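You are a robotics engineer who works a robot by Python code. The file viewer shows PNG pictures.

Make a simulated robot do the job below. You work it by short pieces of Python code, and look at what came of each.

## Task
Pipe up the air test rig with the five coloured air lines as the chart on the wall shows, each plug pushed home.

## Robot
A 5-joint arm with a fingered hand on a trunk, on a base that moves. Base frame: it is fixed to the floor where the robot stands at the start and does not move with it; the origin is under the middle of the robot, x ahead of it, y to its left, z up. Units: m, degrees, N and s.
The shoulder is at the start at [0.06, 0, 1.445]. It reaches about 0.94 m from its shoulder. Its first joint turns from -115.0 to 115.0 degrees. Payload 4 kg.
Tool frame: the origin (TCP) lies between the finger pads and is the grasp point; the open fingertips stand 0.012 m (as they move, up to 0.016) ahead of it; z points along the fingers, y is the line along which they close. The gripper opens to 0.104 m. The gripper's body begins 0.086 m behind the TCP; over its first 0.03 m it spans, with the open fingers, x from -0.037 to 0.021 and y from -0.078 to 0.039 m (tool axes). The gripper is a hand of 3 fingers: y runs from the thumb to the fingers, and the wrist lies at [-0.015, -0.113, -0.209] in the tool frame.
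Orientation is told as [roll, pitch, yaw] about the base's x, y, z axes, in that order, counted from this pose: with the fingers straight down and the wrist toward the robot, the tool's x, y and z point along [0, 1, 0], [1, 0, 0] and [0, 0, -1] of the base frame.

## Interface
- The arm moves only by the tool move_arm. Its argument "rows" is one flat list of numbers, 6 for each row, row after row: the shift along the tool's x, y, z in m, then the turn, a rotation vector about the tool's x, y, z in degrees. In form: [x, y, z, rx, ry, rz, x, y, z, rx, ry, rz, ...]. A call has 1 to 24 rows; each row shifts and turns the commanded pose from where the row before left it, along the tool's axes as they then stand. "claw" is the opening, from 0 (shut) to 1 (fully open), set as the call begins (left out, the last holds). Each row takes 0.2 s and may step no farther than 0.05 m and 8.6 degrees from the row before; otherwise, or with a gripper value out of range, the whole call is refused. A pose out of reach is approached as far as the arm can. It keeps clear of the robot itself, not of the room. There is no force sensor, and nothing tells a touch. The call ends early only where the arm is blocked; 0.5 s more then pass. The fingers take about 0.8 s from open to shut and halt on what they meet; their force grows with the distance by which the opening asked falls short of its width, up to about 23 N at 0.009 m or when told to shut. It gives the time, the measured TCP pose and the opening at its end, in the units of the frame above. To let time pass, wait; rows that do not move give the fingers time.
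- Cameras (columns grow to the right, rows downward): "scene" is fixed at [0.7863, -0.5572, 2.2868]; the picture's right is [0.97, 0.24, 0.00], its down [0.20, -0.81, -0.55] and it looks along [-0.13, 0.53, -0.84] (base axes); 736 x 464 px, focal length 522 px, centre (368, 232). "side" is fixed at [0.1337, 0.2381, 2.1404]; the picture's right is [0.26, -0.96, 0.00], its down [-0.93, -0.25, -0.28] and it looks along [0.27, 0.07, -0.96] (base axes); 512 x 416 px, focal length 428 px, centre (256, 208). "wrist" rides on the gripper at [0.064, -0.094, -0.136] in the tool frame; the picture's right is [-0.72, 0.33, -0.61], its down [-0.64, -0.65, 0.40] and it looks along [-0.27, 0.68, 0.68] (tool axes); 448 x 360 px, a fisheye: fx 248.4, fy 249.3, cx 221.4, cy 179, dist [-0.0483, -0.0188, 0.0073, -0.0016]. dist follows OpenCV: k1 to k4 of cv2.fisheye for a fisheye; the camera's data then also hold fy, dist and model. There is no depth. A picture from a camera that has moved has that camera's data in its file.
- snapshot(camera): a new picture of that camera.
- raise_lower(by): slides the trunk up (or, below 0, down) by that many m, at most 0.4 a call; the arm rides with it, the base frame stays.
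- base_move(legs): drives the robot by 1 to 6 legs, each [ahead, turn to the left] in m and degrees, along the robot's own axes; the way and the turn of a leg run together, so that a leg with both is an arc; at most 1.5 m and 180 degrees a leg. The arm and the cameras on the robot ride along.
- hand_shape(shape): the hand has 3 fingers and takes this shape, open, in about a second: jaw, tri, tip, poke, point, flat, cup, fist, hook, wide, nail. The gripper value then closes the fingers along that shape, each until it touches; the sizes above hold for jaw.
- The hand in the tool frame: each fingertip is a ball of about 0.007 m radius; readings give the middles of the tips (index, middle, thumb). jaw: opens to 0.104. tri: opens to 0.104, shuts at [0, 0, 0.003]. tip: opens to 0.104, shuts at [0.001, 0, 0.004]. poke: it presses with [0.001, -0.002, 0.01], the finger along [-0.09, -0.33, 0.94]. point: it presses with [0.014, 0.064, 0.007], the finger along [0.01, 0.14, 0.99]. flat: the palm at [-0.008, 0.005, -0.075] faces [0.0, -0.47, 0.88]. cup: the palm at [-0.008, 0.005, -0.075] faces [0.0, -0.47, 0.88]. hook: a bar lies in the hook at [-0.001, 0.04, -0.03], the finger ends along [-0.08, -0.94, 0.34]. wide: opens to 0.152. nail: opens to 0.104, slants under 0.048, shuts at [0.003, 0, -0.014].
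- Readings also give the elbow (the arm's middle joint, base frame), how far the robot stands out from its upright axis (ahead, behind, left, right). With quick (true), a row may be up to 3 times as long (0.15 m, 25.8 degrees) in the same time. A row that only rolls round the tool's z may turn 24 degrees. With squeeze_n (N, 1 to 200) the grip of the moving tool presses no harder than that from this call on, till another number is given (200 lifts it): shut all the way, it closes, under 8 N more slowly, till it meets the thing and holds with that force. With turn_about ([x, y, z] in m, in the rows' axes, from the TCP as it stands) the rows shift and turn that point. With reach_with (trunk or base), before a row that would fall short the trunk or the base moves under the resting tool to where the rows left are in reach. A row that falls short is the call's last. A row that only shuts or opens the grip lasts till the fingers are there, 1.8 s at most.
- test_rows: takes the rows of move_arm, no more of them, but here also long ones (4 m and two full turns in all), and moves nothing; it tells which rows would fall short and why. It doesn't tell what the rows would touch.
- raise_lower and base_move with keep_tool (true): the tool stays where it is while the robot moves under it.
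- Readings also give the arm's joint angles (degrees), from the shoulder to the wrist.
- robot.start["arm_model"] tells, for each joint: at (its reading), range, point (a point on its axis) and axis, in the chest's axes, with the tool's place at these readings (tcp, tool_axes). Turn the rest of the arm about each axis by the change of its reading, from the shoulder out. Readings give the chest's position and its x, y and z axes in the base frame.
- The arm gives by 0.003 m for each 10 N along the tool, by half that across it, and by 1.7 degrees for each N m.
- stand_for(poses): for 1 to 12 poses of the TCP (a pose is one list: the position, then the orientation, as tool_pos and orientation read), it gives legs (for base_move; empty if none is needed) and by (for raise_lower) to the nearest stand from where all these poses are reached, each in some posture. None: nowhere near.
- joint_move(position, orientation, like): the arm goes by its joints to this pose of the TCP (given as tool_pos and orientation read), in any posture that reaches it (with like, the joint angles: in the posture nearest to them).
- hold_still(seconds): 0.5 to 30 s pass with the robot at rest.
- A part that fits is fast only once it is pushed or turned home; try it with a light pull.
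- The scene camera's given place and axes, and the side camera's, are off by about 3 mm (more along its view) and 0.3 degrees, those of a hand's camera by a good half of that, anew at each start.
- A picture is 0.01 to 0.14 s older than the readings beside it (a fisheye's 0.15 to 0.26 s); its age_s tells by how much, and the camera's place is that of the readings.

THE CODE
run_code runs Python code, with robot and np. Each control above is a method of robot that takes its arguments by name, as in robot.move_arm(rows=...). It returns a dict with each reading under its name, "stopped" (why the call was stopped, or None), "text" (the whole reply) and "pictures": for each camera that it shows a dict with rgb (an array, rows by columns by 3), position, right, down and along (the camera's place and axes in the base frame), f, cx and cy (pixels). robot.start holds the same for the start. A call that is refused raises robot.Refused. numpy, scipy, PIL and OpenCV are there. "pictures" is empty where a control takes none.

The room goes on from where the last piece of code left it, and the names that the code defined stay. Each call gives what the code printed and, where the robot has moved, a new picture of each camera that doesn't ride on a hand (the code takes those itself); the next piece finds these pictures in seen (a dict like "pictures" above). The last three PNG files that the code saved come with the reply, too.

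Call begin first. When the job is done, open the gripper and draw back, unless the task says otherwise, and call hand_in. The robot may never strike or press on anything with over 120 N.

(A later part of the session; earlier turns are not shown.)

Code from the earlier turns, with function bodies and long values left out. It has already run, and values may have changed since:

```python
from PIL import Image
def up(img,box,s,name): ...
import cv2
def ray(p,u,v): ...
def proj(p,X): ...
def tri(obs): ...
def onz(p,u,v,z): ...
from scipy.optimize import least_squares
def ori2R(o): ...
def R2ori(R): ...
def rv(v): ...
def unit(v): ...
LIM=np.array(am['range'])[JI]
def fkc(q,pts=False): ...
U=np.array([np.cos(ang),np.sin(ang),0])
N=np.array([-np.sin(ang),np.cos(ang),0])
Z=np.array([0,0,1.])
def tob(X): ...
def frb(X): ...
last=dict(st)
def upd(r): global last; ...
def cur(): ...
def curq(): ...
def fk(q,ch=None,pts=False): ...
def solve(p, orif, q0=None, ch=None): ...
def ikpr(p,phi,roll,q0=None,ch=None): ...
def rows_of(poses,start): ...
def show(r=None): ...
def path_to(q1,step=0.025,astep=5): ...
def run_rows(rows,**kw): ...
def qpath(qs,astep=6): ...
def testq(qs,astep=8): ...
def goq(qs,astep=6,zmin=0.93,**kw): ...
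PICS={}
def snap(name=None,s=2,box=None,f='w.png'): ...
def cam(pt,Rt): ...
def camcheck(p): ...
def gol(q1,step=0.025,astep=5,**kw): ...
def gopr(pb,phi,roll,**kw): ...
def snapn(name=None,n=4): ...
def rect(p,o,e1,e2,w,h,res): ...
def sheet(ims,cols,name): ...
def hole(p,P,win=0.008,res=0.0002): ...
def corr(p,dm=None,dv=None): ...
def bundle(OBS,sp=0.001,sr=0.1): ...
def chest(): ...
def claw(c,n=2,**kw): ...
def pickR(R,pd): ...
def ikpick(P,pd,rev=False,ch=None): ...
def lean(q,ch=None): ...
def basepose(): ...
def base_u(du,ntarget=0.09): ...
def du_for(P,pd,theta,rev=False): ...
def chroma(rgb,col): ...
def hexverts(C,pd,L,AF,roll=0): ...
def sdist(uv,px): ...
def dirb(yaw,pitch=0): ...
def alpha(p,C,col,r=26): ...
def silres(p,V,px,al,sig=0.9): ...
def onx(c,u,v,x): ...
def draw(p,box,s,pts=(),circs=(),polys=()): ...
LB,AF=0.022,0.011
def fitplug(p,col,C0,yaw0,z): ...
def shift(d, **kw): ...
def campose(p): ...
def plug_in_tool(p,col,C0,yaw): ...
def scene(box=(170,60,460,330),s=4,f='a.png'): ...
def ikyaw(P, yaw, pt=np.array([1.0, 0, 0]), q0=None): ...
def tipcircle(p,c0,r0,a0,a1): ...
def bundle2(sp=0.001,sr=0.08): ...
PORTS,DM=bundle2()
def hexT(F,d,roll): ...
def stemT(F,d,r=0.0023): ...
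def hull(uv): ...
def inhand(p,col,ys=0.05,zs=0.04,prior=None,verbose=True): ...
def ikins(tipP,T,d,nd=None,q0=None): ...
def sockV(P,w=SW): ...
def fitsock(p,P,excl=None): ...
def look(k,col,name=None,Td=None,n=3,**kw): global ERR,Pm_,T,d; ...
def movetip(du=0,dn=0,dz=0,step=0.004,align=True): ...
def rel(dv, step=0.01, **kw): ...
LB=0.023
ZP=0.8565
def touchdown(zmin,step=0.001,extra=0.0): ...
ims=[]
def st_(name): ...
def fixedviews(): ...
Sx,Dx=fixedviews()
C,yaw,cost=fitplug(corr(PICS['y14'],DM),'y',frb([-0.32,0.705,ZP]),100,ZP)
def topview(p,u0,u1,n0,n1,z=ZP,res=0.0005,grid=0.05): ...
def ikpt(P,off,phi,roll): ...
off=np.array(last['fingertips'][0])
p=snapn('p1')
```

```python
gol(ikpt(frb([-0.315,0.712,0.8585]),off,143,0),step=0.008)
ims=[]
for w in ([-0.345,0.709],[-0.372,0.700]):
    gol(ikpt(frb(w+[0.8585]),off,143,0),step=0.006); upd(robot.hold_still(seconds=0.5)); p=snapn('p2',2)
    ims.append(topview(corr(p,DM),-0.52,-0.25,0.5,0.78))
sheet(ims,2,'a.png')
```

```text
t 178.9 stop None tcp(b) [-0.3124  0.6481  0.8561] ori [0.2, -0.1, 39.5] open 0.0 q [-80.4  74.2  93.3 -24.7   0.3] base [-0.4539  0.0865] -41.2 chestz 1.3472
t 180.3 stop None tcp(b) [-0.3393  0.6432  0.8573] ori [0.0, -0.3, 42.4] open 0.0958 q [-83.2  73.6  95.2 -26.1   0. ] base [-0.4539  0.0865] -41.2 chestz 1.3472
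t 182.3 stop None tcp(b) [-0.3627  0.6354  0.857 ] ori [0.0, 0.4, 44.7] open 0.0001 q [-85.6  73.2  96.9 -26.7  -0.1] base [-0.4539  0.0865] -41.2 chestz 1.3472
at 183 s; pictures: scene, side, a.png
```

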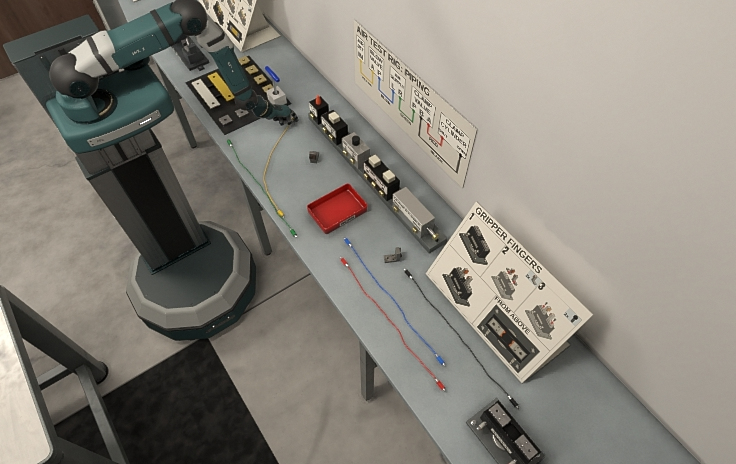

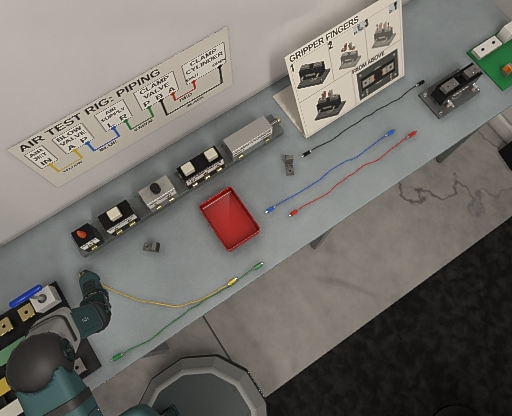

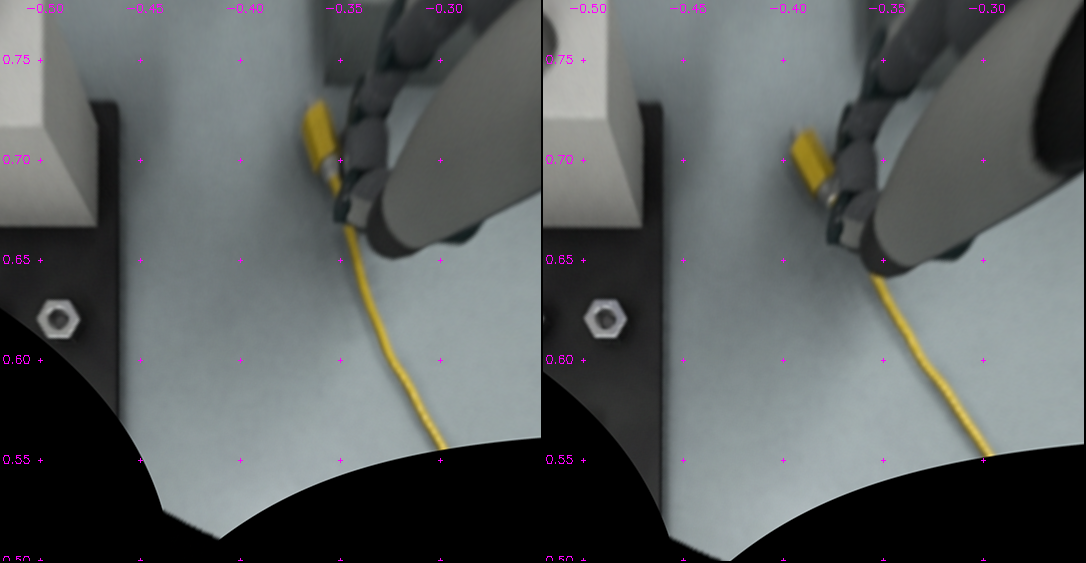

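```python
ims=[]
for w in ([-0.394,0.688],[-0.411,0.670]):
    gol(ikpt(frb(w+[0.8585]),off,143,0),step=0.006); upd(robot.hold_still(seconds=0.5)); p=snapn('p2',2)
    ims.append(topview(corr(p,DM),-0.52,-0.25,0.5,0.78))
sheet(ims,2,'a.png')
```

```text
t 183.9 stop None tcp(b) [-0.3819  0.624   0.8578] ori [0.1, -0.3, 46.7] open 0.0963 q [-87.5  72.7  99.5 -29.4   0.1] base [-0.4539  0.0865] -41.2 chestz 1.3472
t 185.8 stop None tcp(b) [-0.4006  0.606   0.8561] ori [0.0, 0.0, 48.7] open 0.0963 q [-89.4  72.1 103.  -32.3   0. ] base [-0.4539  0.0865] -41.2 chestz 1.3472
at 187 s; pictures: scene, side, a.png
```

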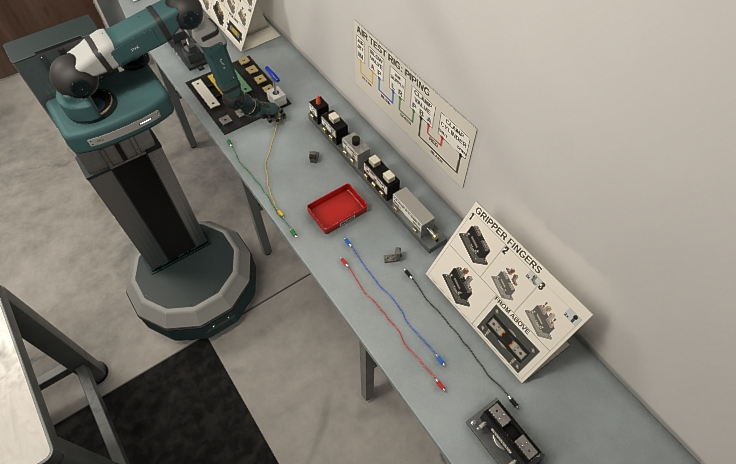

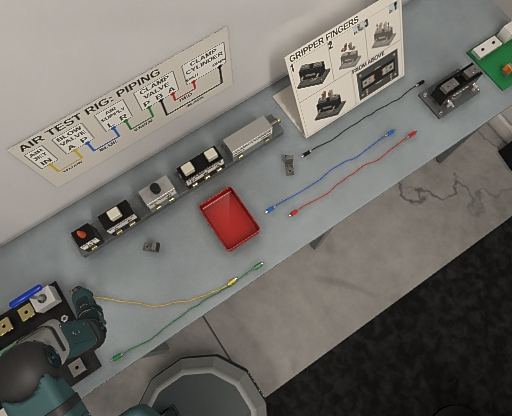

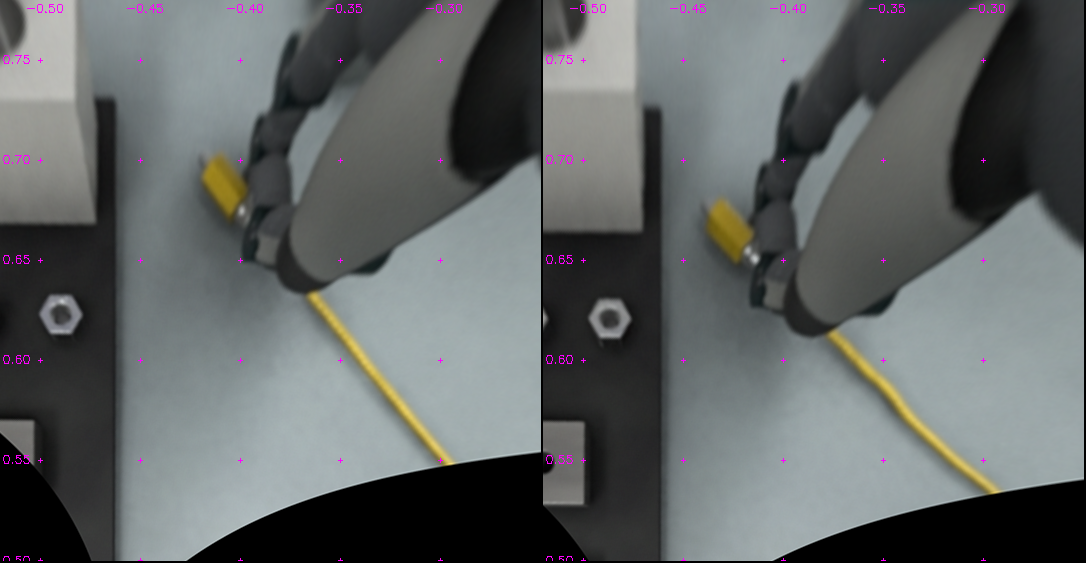

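```python
gol(ikpt(frb([-0.400,0.672,0.94]),off,143,0),step=0.015)
gopr([-0.25,0.50,0.94],143,0)
upd(robot.hand_shape(shape='nail')); claw(0.2); upd(robot.hold_still(seconds=0.5))
p=snapn('h1'); Image.fromarray(topview(corr(p,DM),-0.52,0.05,0.38,0.75,z=0.852)).save('a.png')
```

```text
t 188.1 stop None tcp(b) [-0.3877  0.6071  0.9402] ori [-0.2, -0.2, 47.5] open 0.0963 q [-88.   58.5 112.2 -28.   -0.3] base [-0.4539  0.0865] -41.2 chestz 1.3472
t 190.0 stop None tcp(b) [-0.2518  0.4997  0.9394] ori [0.2, 0.2, 28.2] open 0.0963 q [-69.2  56.1 126.9 -39.8   0.3] base [-0.4539  0.0865] -41.2 chestz 1.3472
at 194 s; pictures: scene, side, a.png
```

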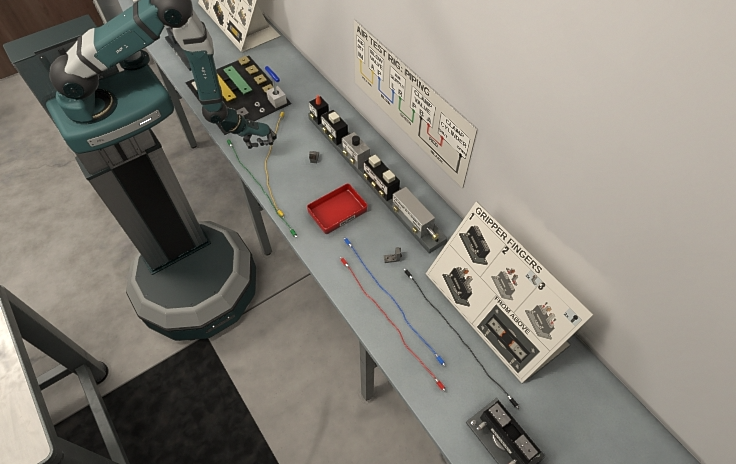

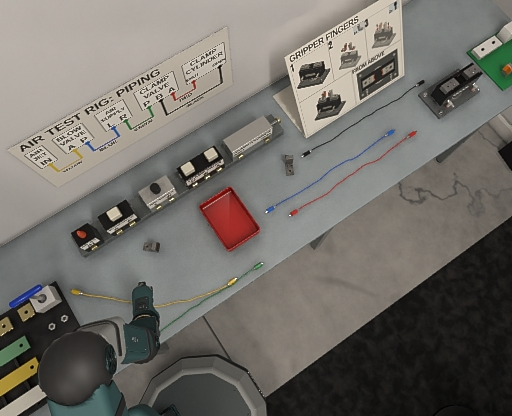

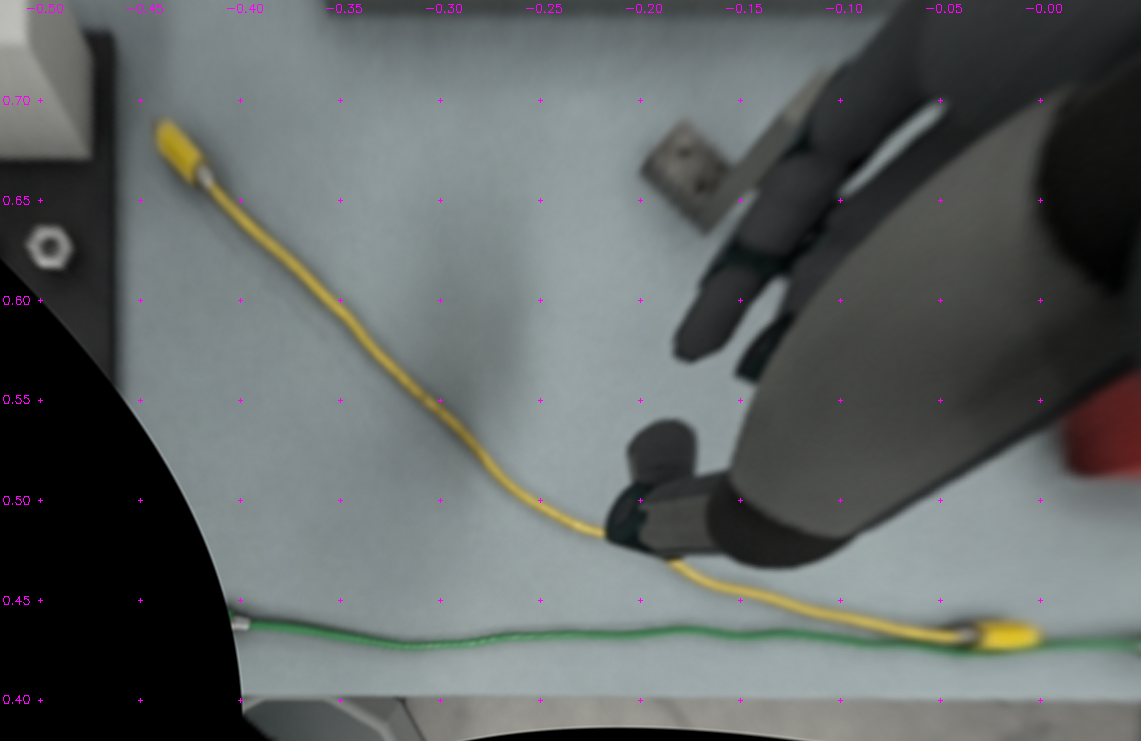

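```python
gopr([-0.247,0.497,0.86],143,0); gopr([-0.247,0.497,0.848],143,0,step=0.006)
touchdown(0.840,extra=0.0005)
claw(0.0,n=1,squeeze_n=5); upd(robot.hold_still(seconds=0.5)); print(last['opening'],last['fingertips'])
shift(0.012*Z,step=0.006); p=snapn('h2',2); a=draw(p,(180,175,270,265),6); print(last['opening'])
gopr([-0.16,0.49,0.858],143,-35,step=0.012)
upd(robot.hold_still(seconds=0.5)); print(last['opening'])
p=snapn('h3',2); Image.fromarray(topview(corr(p,DM),-0.52,0.15,0.38,0.75,z=0.852)).save('a.png'); Image.fromarray(a).save('b.png')
```

```text
t 194.9 stop None tcp(b) [-0.2466  0.4957  0.8607] ori [0.0, 0.0, 27.6] open 0.021 q [-68.4  70.3 118.  -45.4   0. ] base [-0.4539  0.0865] -41.2 chestz 1.3472
t 195.9 stop None tcp(b) [-0.2468  0.4967  0.8474] ori [0.0, -0.1, 27.6] open 0.021 q [-68.5  72.6 116.  -45.6   0. ] base [-0.4539  0.0865] -41.2 chestz 1.3472
0.8474 [False False False]; 0.8455 [False False False]; 0.8446 [False False False]; 0.8431 [False False False]; 0.8432 [False False False]; 0.8425 [False False False]; 0.8422 [False False  True]; [[0.002, 0.0166, -0.0133], [-0.0091, -0.004, -0.0467], [0.0029, -0.0178, -0.0148]]
0.0086 [[0.0043, 0.0043, -0.0148], [-0.0091, -0.004, -0.0467], [0.0027, -0.0161, -0.0152]]
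0.0001
t 204.5 stop None tcp(b) [-0.1615  0.4889  0.8581] ori [-20.0, 5.4, 47.5] open 0.0001 q [-61.1  70.5 112.2 -39.2 -34.9] base [-0.4539  0.0865] -41.2 chestz 1.3472
0.0001
at 205 s; pictures: scene, side, a.png, b.png
```

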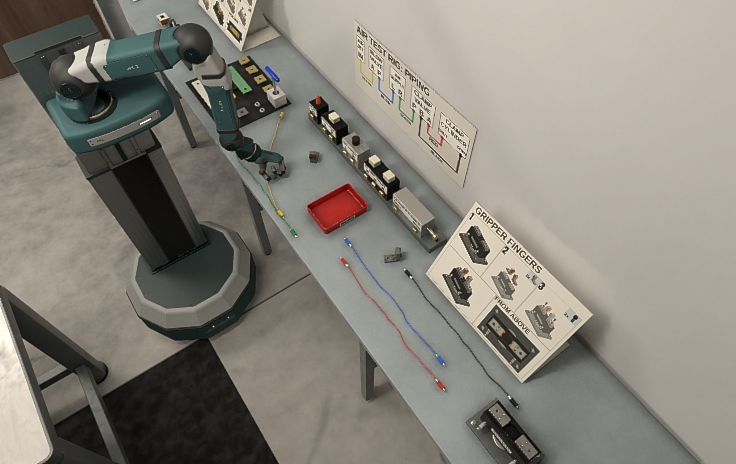

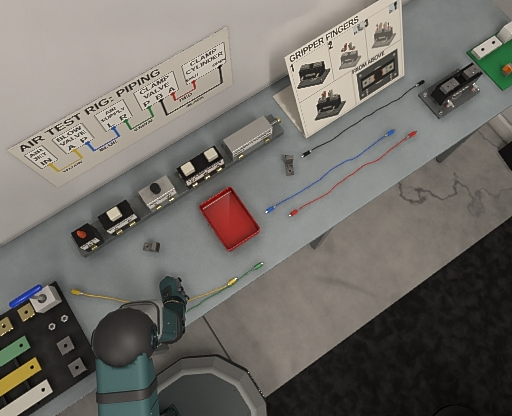

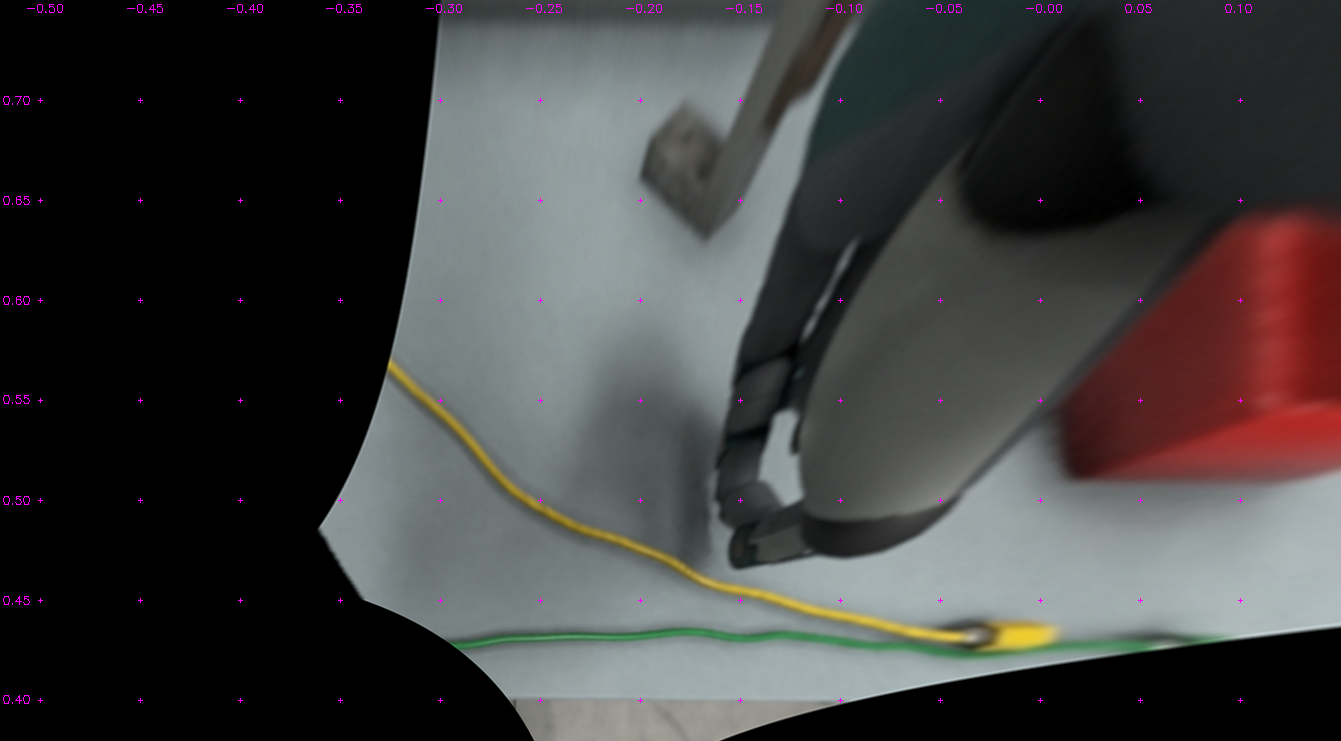

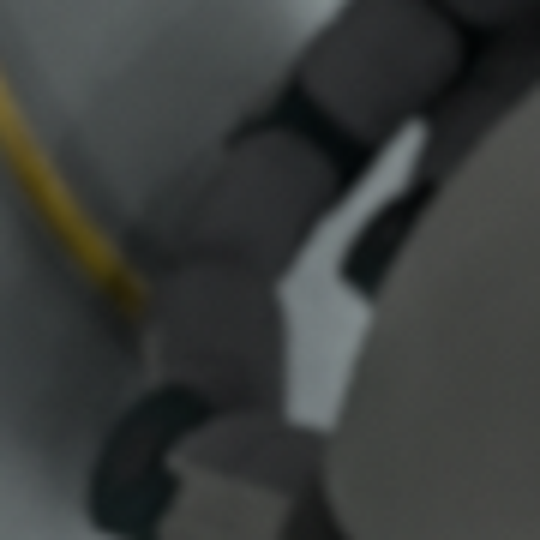

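```python
gopr([-0.2,0.5,0.98],143,0)
claw(0.25,squeeze_n=200)
P=frb([-0.022,0.431,0.9]); du=du_for(P,U,-6); print(du)
base_u(du)
gopr([-0.05,0.50,0.98],180,85)
q,e=ikpick(frb([-0.022,0.431,0.89]),U,True); print(q,e,lean(q))
gopr([-0.03,0.45,0.96],210,160)
gol(q); upd(robot.hold_still(seconds=0.5))
p=snapn('y20'); up(p['rgb'],(0,0,448,360),3,'w.png')
```

```text
t 207.0 stop None tcp(b) [-0.2003  0.5012  0.9786] ori [-0.2, -0.1, 22.6] open 0.0001 q [-63.1  49.4 127.3 -33.8  -0.4] base [-0.4539  0.0865] -41.2 chestz 1.3472
0.3182702569974999
t 210.5 stop None tcp(b) [0.1073 0.5102 0.9797] ori [-0.3, 0.0, 23.9] open 0.0252 q [-63.1  48.9 128.4 -34.6  -0.3] base [-0.1373  0.0901] -39.6 chestz 1.3488
t 216.1 stop None tcp(b) [-0.0472  0.4975  0.9789] ori [-0.1, 36.9, -44.4] open 0.0252 q [-79.7  46.5 120.9  12.2  84.6] base [-0.1373  0.0902] -39.6 chestz 1.3481
[-81.3564  68.5387  97.5952  51.2686 170.2626] 1.29764839093138e-14 -5.893151461747621
t 220.0 stop None tcp(b) [-0.031   0.4483  0.9608] ori [-10.1, 7.8, -121.3] open 0.0252 q [-82.1  54.7 108.2  47.4 159.9] base [-0.1373  0.0902] -39.6 chestz 1.3481
t 221.1 stop None tcp(b) [-0.0212  0.4325  0.8885] ori [-5.8, -0.6, -130.5] open 0.0252 q [-81.3  68.8  97.1  51.7 170.2] base [-0.1373  0.0902] -39.6 chestz 1.3481
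at 222 s; pictures: scene, side, w.png
```

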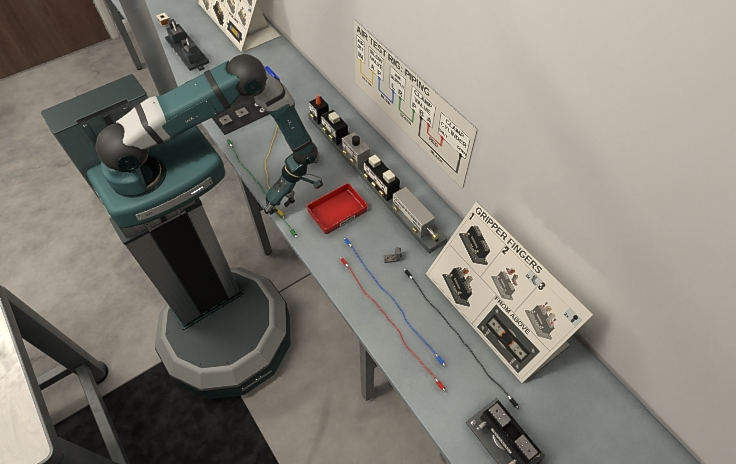

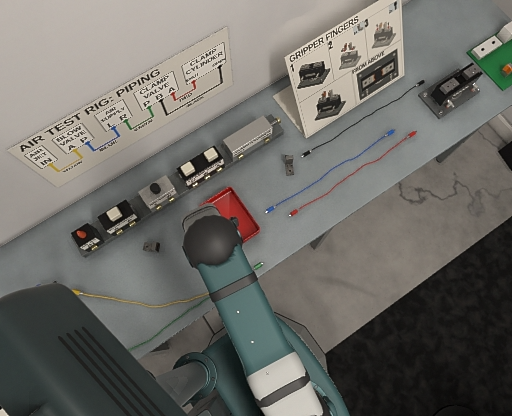

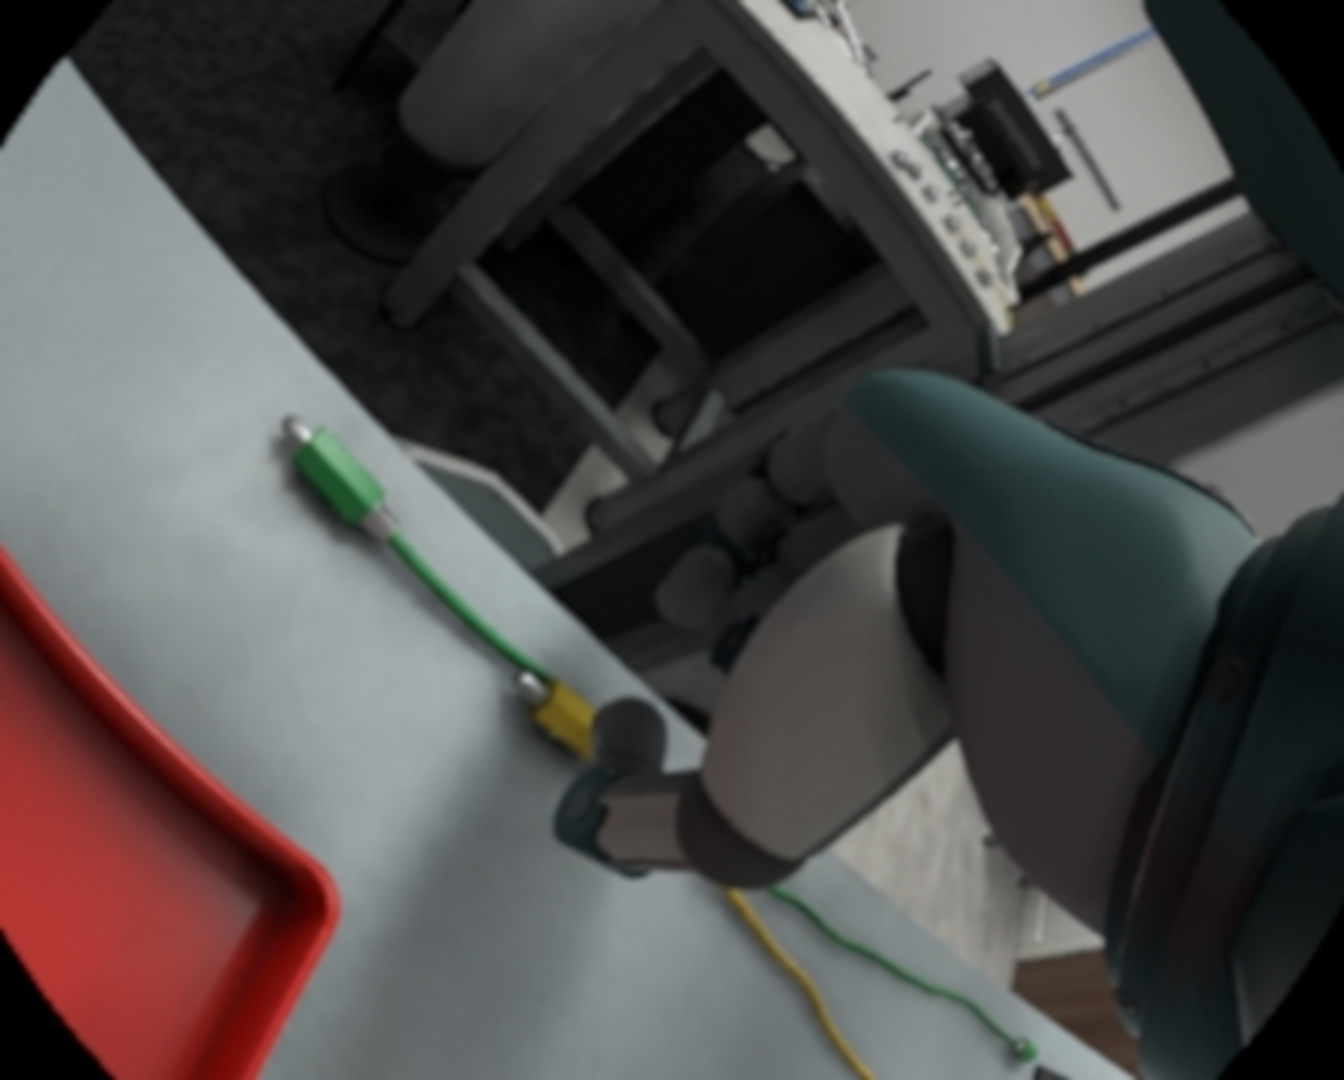

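```python
shift((0.856-cur()[0][2])*Z); upd(robot.hold_still(seconds=0.5))
p=snapn('y21'); 
def plugT(p,col,C0,yaw,z=None):
    C,yaw,cost=fitplug(corr(p,DM),col,C0,yaw,z or ZP); t,R=campose(p); c=R.T@(C-t); dd=R.T@dirb(yaw)
    print('plug(b)',tob(C),'yaw',round(yaw,1),'cost',round(cost,1),'in tool',c,dd)
    im=draw(p,(160,170,270,280),6,polys=[hull(proj(corr(p,DM),hexverts(C,dirb(yaw),LB,AF)))])
    return C,yaw,t,im
C,yaw,t,im=plugT(p,'y',frb([-0.022,0.431,ZP]),0); Image.fromarray(im).save('a.png')
```

```text
plug(b) [-0.0305  0.4296  0.8565] yaw 0.3 cost 24.5 in tool [-0.0107  0.002   0.0017] [ 0.9946 -0.0053 -0.1043]
at 223 s; pictures: scene, side, a.png
```

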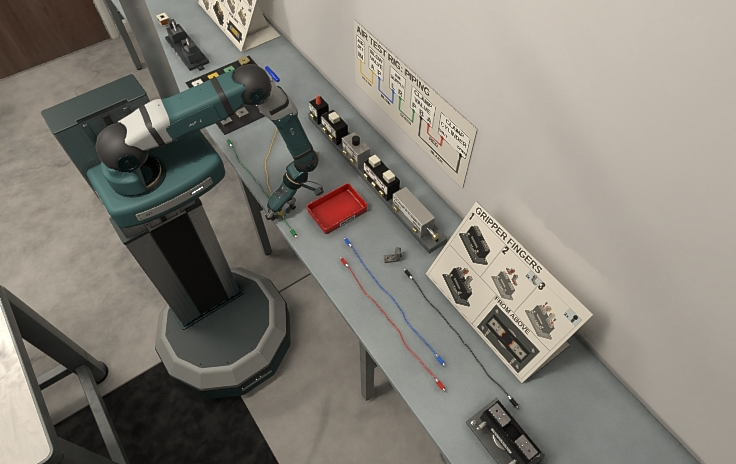

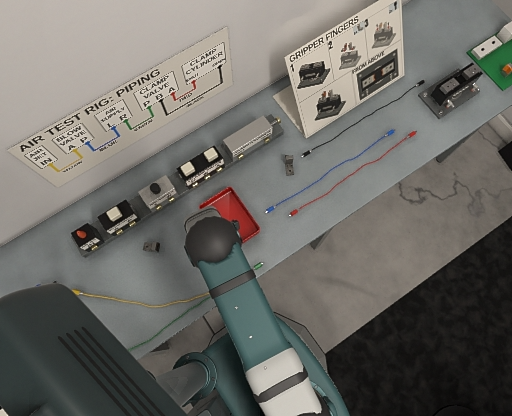

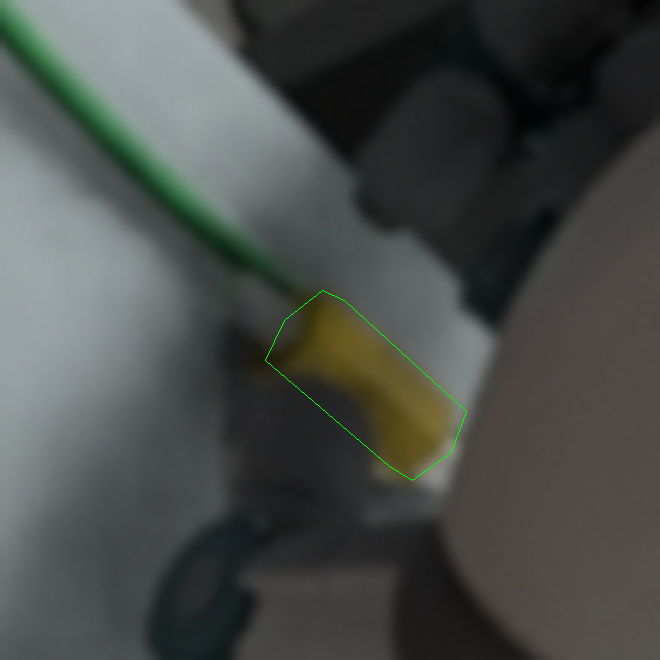

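```python
shift(-0.0135*U); shift((0.8455-cur()[0][2])*Z,step=0.005)
touchdown(0.8425)
ims=[]; st_('y22')
claw(0.0,n=1,squeeze_n=6); st_('y23')
shift(0.012*Z,step=0.006); st_('y24')
sheet(ims,3,'a.png'); up(PICS['y24']['rgb'],(0,0,448,360),2,'w.png')
```

```text
Traceback (most recent call last):
  File "code44", line 2, in <module>
    shift(-0.0135*U); shift((0.8455-cur()[0][2])*Z,step=0.005)
    ~~~~~^^^^^^^^^^^
  File "code20", line 16, in shift
    q,e=solve(p+d,lambda R,q:[R[:,1]@e1*10,R[:,1]@e2*10],q0); assert e<0.02
                                                                     ^^^^^^
AssertionError
at 223 s; pictures: none, as the robot has not moved
```

```python
def shift(d,**kw):
    q0=curq(); p,R=fk(q0); y=R[:,1]; e1=unit(np.cross(y,Z)); e2=np.cross(e1,y)
    q,e=solve(p+d,lambda R,q:[R[:,1]@e1*10,R[:,1]@e2*10],q0)
    if e>0.02 or q[4]>171.2:
        q,e=solve(p+d,lambda R,q:[(q[4]-171.)*.1,R[:,1]@e2*10],q0); assert e<0.02
    poses,qs=path_to(q,kw.pop('step',0.01)); return run_rows(rows_of(poses,fk(q0)),**kw)
shift(-0.0135*U); shift((0.8455-cur()[0][2])*Z,step=0.005)
touchdown(0.8425)
ims=[]; st_('y22')
claw(0.0,n=1,squeeze_n=6); st_('y23')
shift(0.012*Z,step=0.006); st_('y24')
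sheet(ims,3,'a.png'); up(PICS['y24']['rgb'],(0,0,448,360),2,'w.png')
```

```text
0.8448 [False False False]; 0.8445 [ True False False]; [[0.0012, 0.0197, -0.014], [-0.0086, -0.0041, -0.0471], [0.0019, -0.0212, -0.0152]]
y22 0.0253 [[0.0012, 0.0197, -0.014], [-0.0086, -0.0041, -0.0471], [0.0019, -0.0212, -0.0152]] 0.8445
y23 0.0077 [[0.0037, 0.0101, -0.0129], [-0.0092, -0.003, -0.0583], [0.0024, -0.0124, -0.0152]] 0.8449
y24 0.0072 [[0.0037, 0.0101, -0.0129], [-0.0092, -0.003, -0.0583], [0.0035, -0.0125, -0.0153]] 0.8553
at 232 s; pictures: scene, side, a.png, w.png
```

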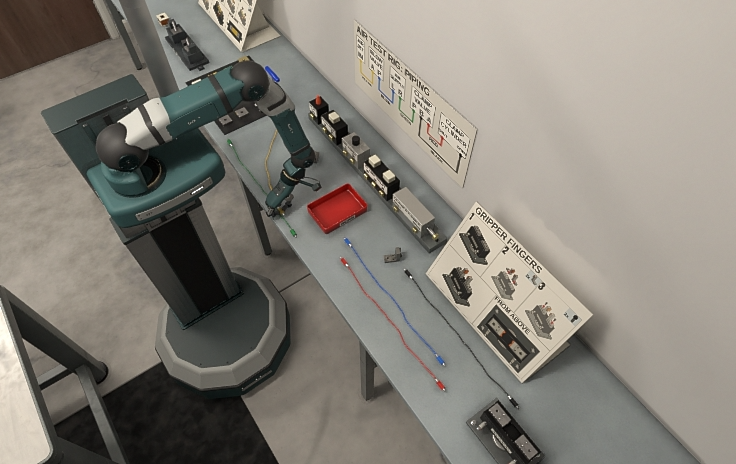

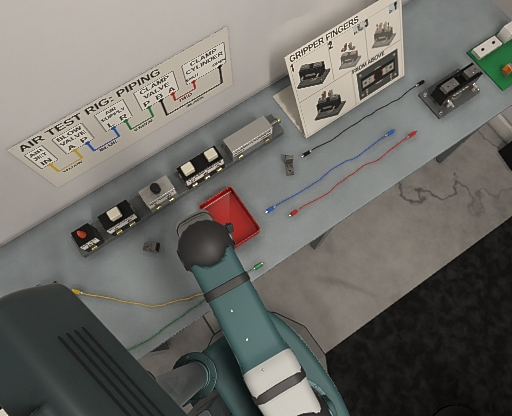

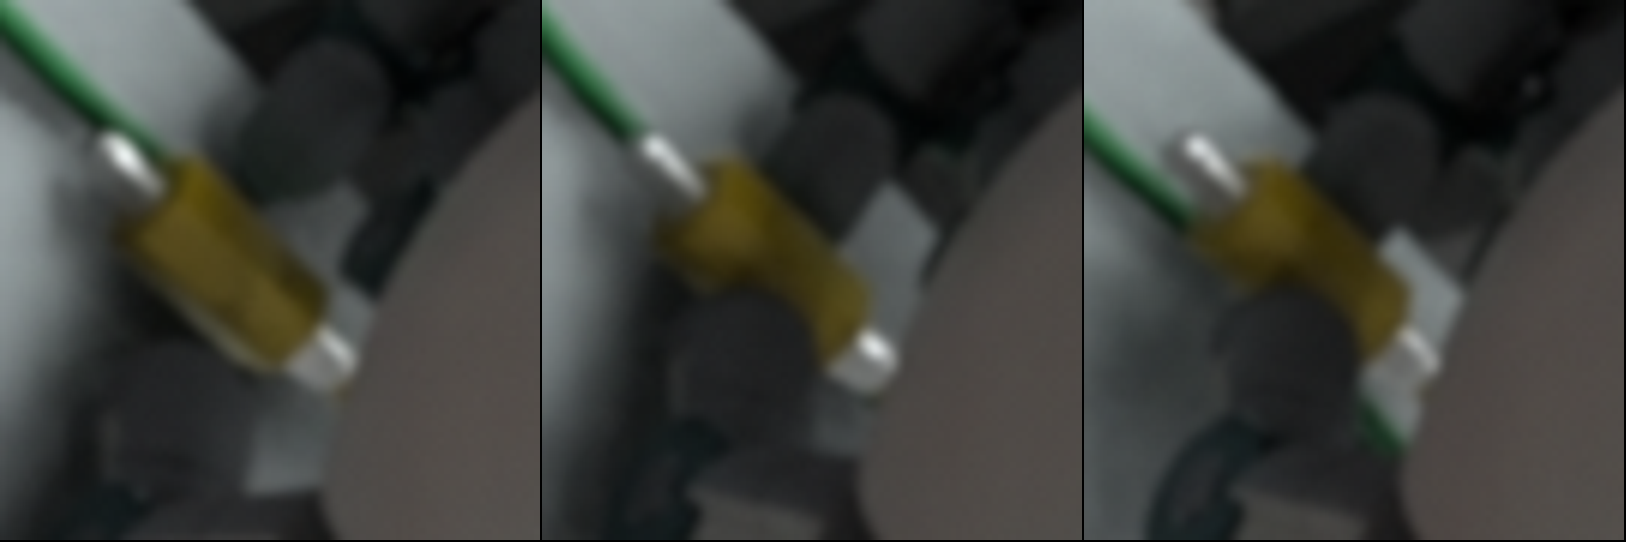

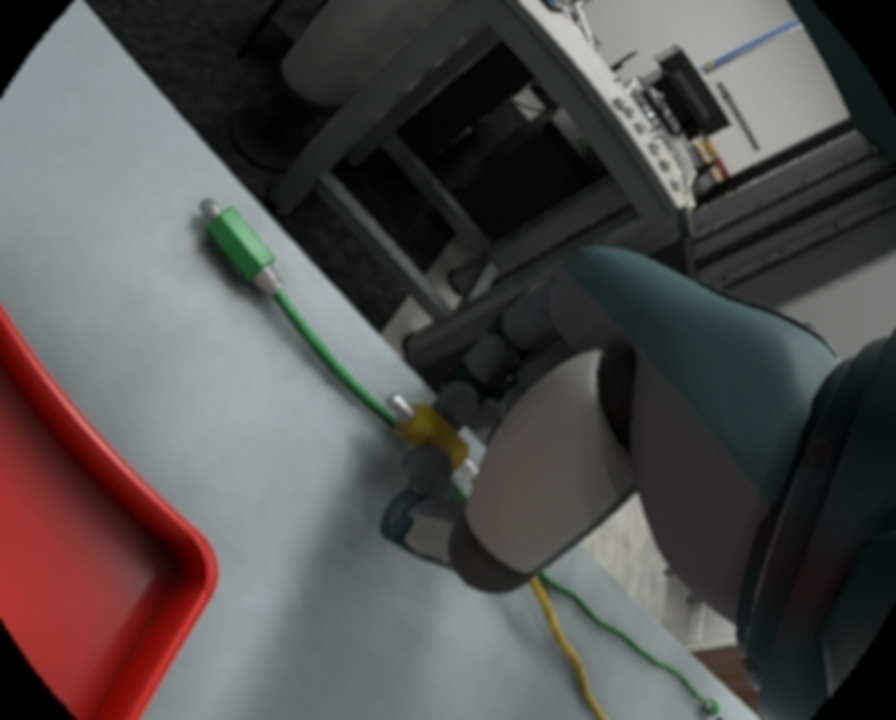

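```python
claw(0.0,n=1,squeeze_n=12)
shift(0.04*Z); shift(0.035*N)
base_u(0.2)
print(last['opening'],last['fingertips'])
Sx,Dx=fixedviews(); Image.fromarray(topview(Sx,-0.6,0.5,0.35,0.85,res=0.0008)).save('b.png')
p=snapn('y25',2); up(p['rgb'],(0,0,448,360),2,'w.png')
```

```text
t 237.0 stop None tcp(b) [0.1685 0.4676 0.8953] ori [-5.7, -0.4, -128.6] open 0.0062 q [-84.1  69.8  90.8  56.7 170.6] base [0.0616 0.0944] -40.2 chestz 1.3472
0.0062 [[0.0045, 0.0107, -0.0135], [-0.0092, -0.003, -0.0583], [0.003, -0.0133, -0.0161]]
at 237 s; pictures: scene, side, b.png, w.png
```

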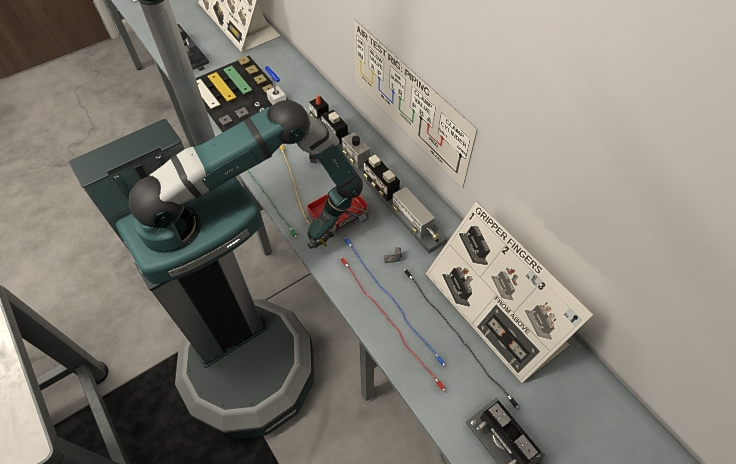

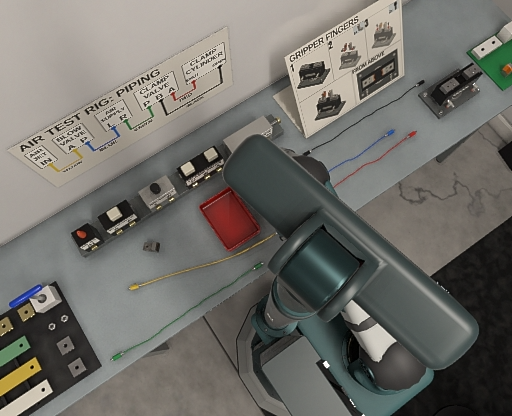

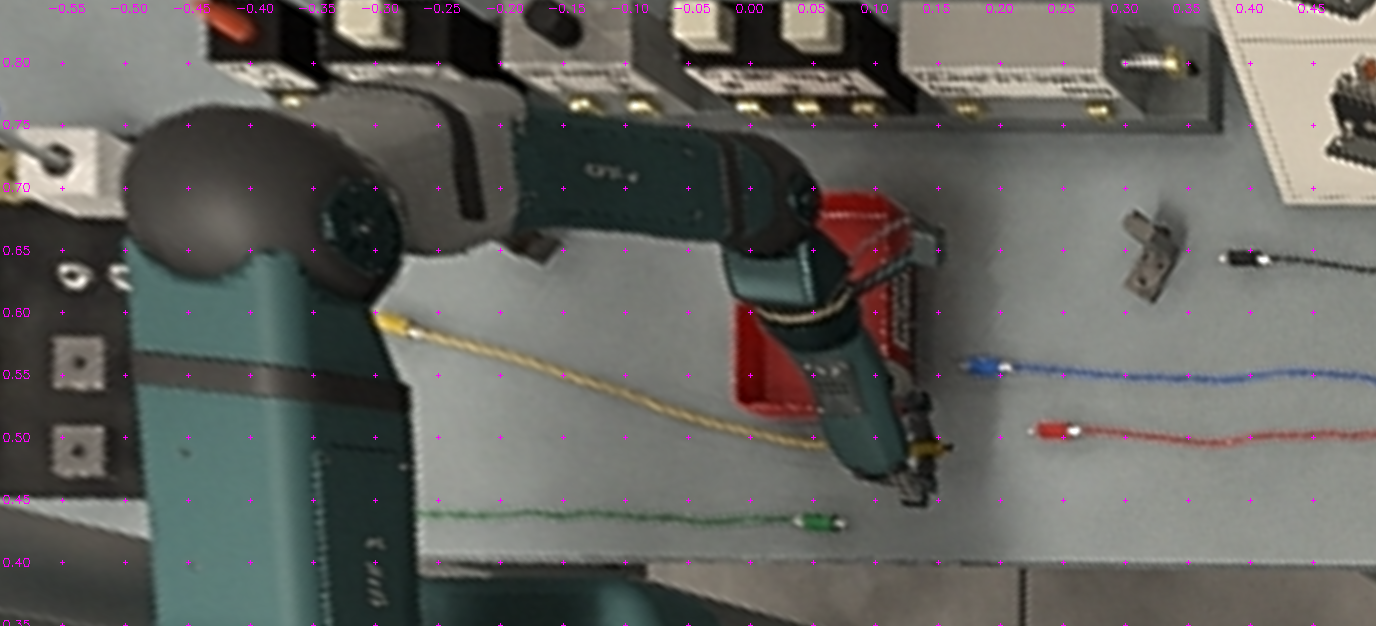

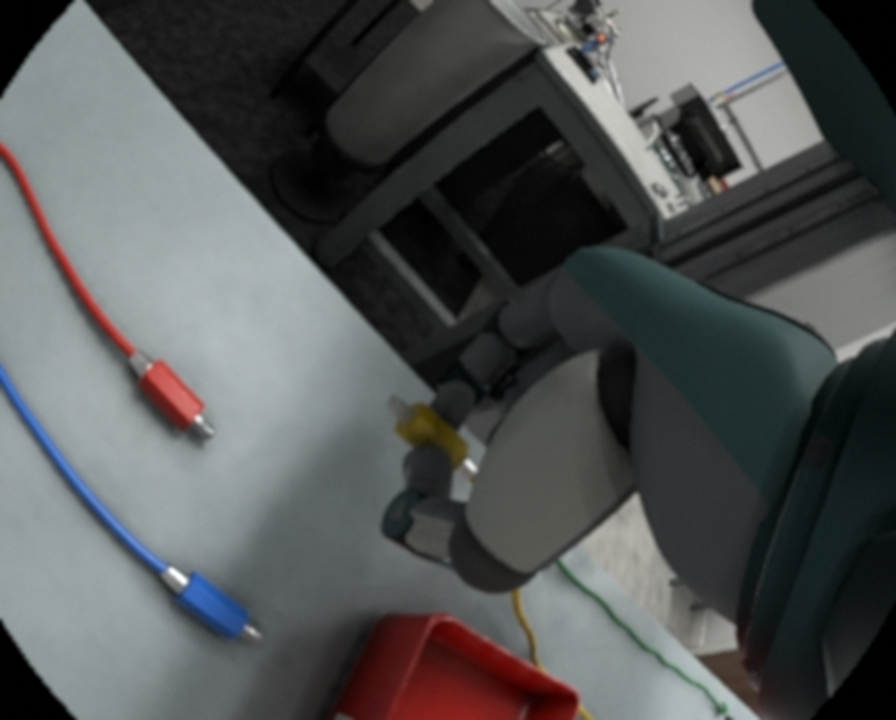

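```python
def putdown():
    shift((0.8455-cur()[0][2])*Z,step=0.008); claw(0.25,n=3,squeeze_n=200); shift(0.05*Z,step=0.015)
putdown()
gopr([0.16,0.47,0.97],205,160); gopr([0.13,0.52,0.98],143,0)
def approach(col,cb,yaw,theta=3,rev=False,z=0.885):
    P=frb(list(cb)+[z]); du=du_for(P,dirb(yaw),theta,rev); print('du',du)
    if abs(du)>0.012: base_u(du)
    q,e=ikpick(P-0.012*dirb(yaw)+0.06*Z,dirb(yaw),rev); print(q,e,lean(q)); gol(q)
    q,e=ikpick(P-0.012*dirb(yaw),dirb(yaw),rev); gol(q); upd(robot.hold_still(seconds=0.5))
    p=snapn('ap'); C,yw,t,im=plugT(p,col,frb(list(cb)+[ZP]),yaw); Image.fromarray(im).save('a.png'); up(p['rgb'],(0,0,448,360),2,'w.png')
    return C,yw
Sx,Dx=fixedviews(); print(tob(onz(Dx,133,287,ZP)))
C,yaw=approach('y',tob(onz(Dx,133,287,ZP))[:2]+[0.003,0.003],166)
```

```text
t 243.1 stop None tcp(b) [0.1598 0.4709 0.9691] ori [-8.8, 12.6, -119.5] open 0.0262 q [-84.4  52.4 109.4  43.5 160. ] base [0.0614 0.0944] -40.2 chestz 1.3482
t 250.9 stop None tcp(b) [0.1306 0.5203 0.9801] ori [0.1, 0.1, 46.3] open 0.0262 q [-86.5  48.1 133.4 -38.7   0.1] base [0.0614 0.0944] -40.2 chestz 1.3482
[-0.2807  0.5802  0.8565]
du -0.4667467813639243
t 254.0 stop None tcp(b) [-0.3415  0.5175  0.9791] ori [0.0, 0.1, 46.7] open 0.0262 q [-86.5  48.1 133.3 -38.6   0.1] base [-0.4038  0.09  ] -39.4 chestz 1.3482
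[-77.7749  56.1299 118.1058 -31.2757   3.358 ] 5.551115123125783e-15 2.0217509043606925
t 255.5 stop None tcp(b) [-0.2633  0.5802  0.9464] ori [1.9, 0.4, 35.5] open 0.0262 q [-77.8  56.  118.  -30.8   3.4] base [-0.4038  0.0899] -39.4 chestz 1.349
t 256.6 stop None tcp(b) [-0.269   0.5789  0.8829] ori [2.2, -0.2, 35.5] open 0.0262 q [-78.1  66.8 111.6 -35.9   3.7] base [-0.4038  0.0899] -39.4 chestz 1.349
plug(b) [-0.2849  0.5803  0.8565] yaw 160.0 cost 9.1 in tool [ 0.0155 -0.0038  0.0274] [0.994  0.1033 0.0365]
at 257 s; pictures: scene, side, a.png, w.png
```

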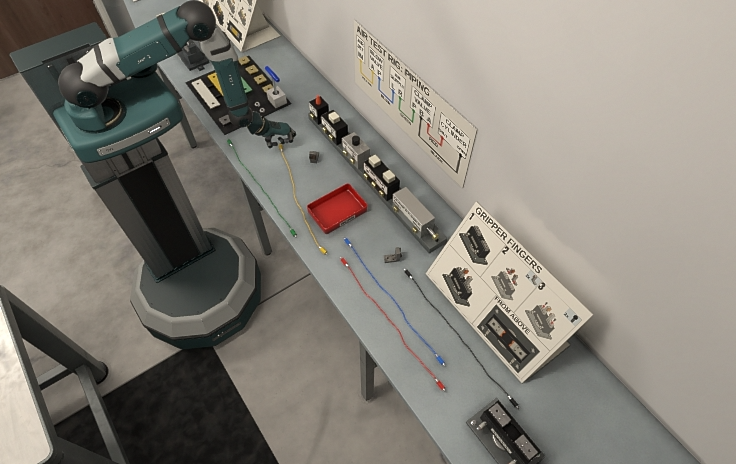

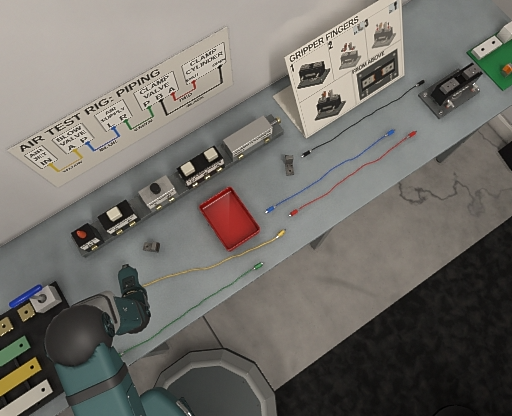

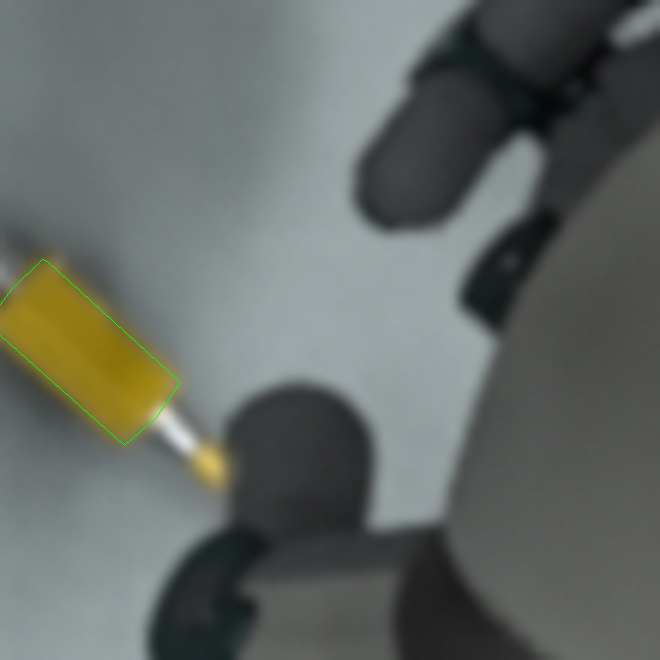

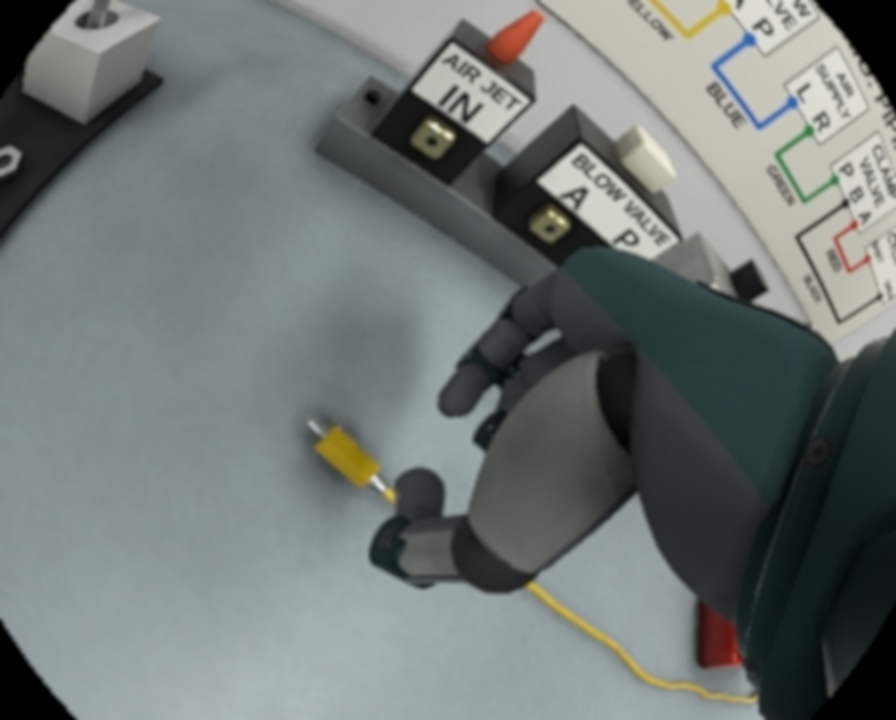

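```python
def grab(col,C,yaw,rev=False,gx=0.0065,sq=6):
    global ims
    G=np.array([gx,-0.001,-0.0125]); pd=dirb(yaw)
    q,e=ikpick(C,pd,rev); R=fk(q)[1]; P=C-R@G; P[2]=0.850
    q,e=ikpick(P,pd,rev); print('lean',lean(q),'q',q,e); assert e<0.02
    qa,_=ikpick(P+0.015*Z,pd,rev); gol(qa,step=0.012); gol(ikpick(P,pd,rev)[0],step=0.008); upd(robot.hold_still(seconds=0.5))
    p=snapn('gr0'); C2,yw,t,im=plugT(p,col,C,yaw); ims=[cv2.resize(im,(540,540))]
    t,R=campose(p); dv=C2-R@G-t; dv[2]=0; print('corr',tob(dv)); assert np.linalg.norm(dv)<0.007
    if np.linalg.norm(dv)>0.0006: shift(dv)
    shift(-0.003*Z); touchdown(0.8405)
    st_('gr1'); claw(0.0,n=1,squeeze_n=sq); st_('gr2')
    shift(0.016*Z,step=0.008); st_('gr3')
    claw(0.0,n=1,squeeze_n=14); shift(0.03*Z); st_('gr4')
    sheet(ims,3,'a.png')
grab('y',C,yaw)
```

```text
lean 7.383627991272419 q [-78.8264  72.5539 107.802  -37.9743  12.1533] 3.4416913763379853e-13
t 257.9 stop None tcp(b) [-0.2784  0.5797  0.867 ] ori [6.9, 0.5, 29.7] open 0.0262 q [-78.7  69.8 110.  -37.3  11.8] base [-0.4038  0.0899] -39.4 chestz 1.349
t 258.8 stop None tcp(b) [-0.2809  0.5781  0.8497] ori [7.3, 0.3, 29.5] open 0.0262 q [-79.   72.8 107.9 -38.4  12.3] base [-0.4038  0.0899] -39.4 chestz 1.349
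plug(b) [-0.2837  0.5806  0.8565] yaw 160.2 cost 9.8 in tool [ 0.0057 -0.0008 -0.0075] [ 0.9922 -0.0014  0.1255]
corr [0.0002 0.0001 0.    ]
0.8452 [False False False]; 0.8441 [False False False]; 0.8435 [ True False False]; [[0.0022, 0.0204, -0.0137], [-0.0096, -0.0041, -0.0474], [0.001, -0.0216, -0.0144]]
gr1 0.0264 [[0.0022, 0.0204, -0.0137], [-0.0096, -0.0041, -0.0474], [0.001, -0.0216, -0.0144]] 0.8433
gr2 0.0114 [[0.0041, 0.0071, -0.0142], [-0.0091, -0.0049, -0.0481], [0.0026, -0.018, -0.016]] 0.8418
gr3 0.0088 [[0.0036, 0.008, -0.0138], [-0.009, -0.0033, -0.0592], [0.0035, -0.0161, -0.0151]] 0.8591
gr4 0.004 [[0.007, 0.0078, -0.0117], [-0.0086, -0.003, -0.0587], [0.0032, -0.0141, -0.0153]] 0.8884
at 269 s; pictures: scene, side, a.png
```

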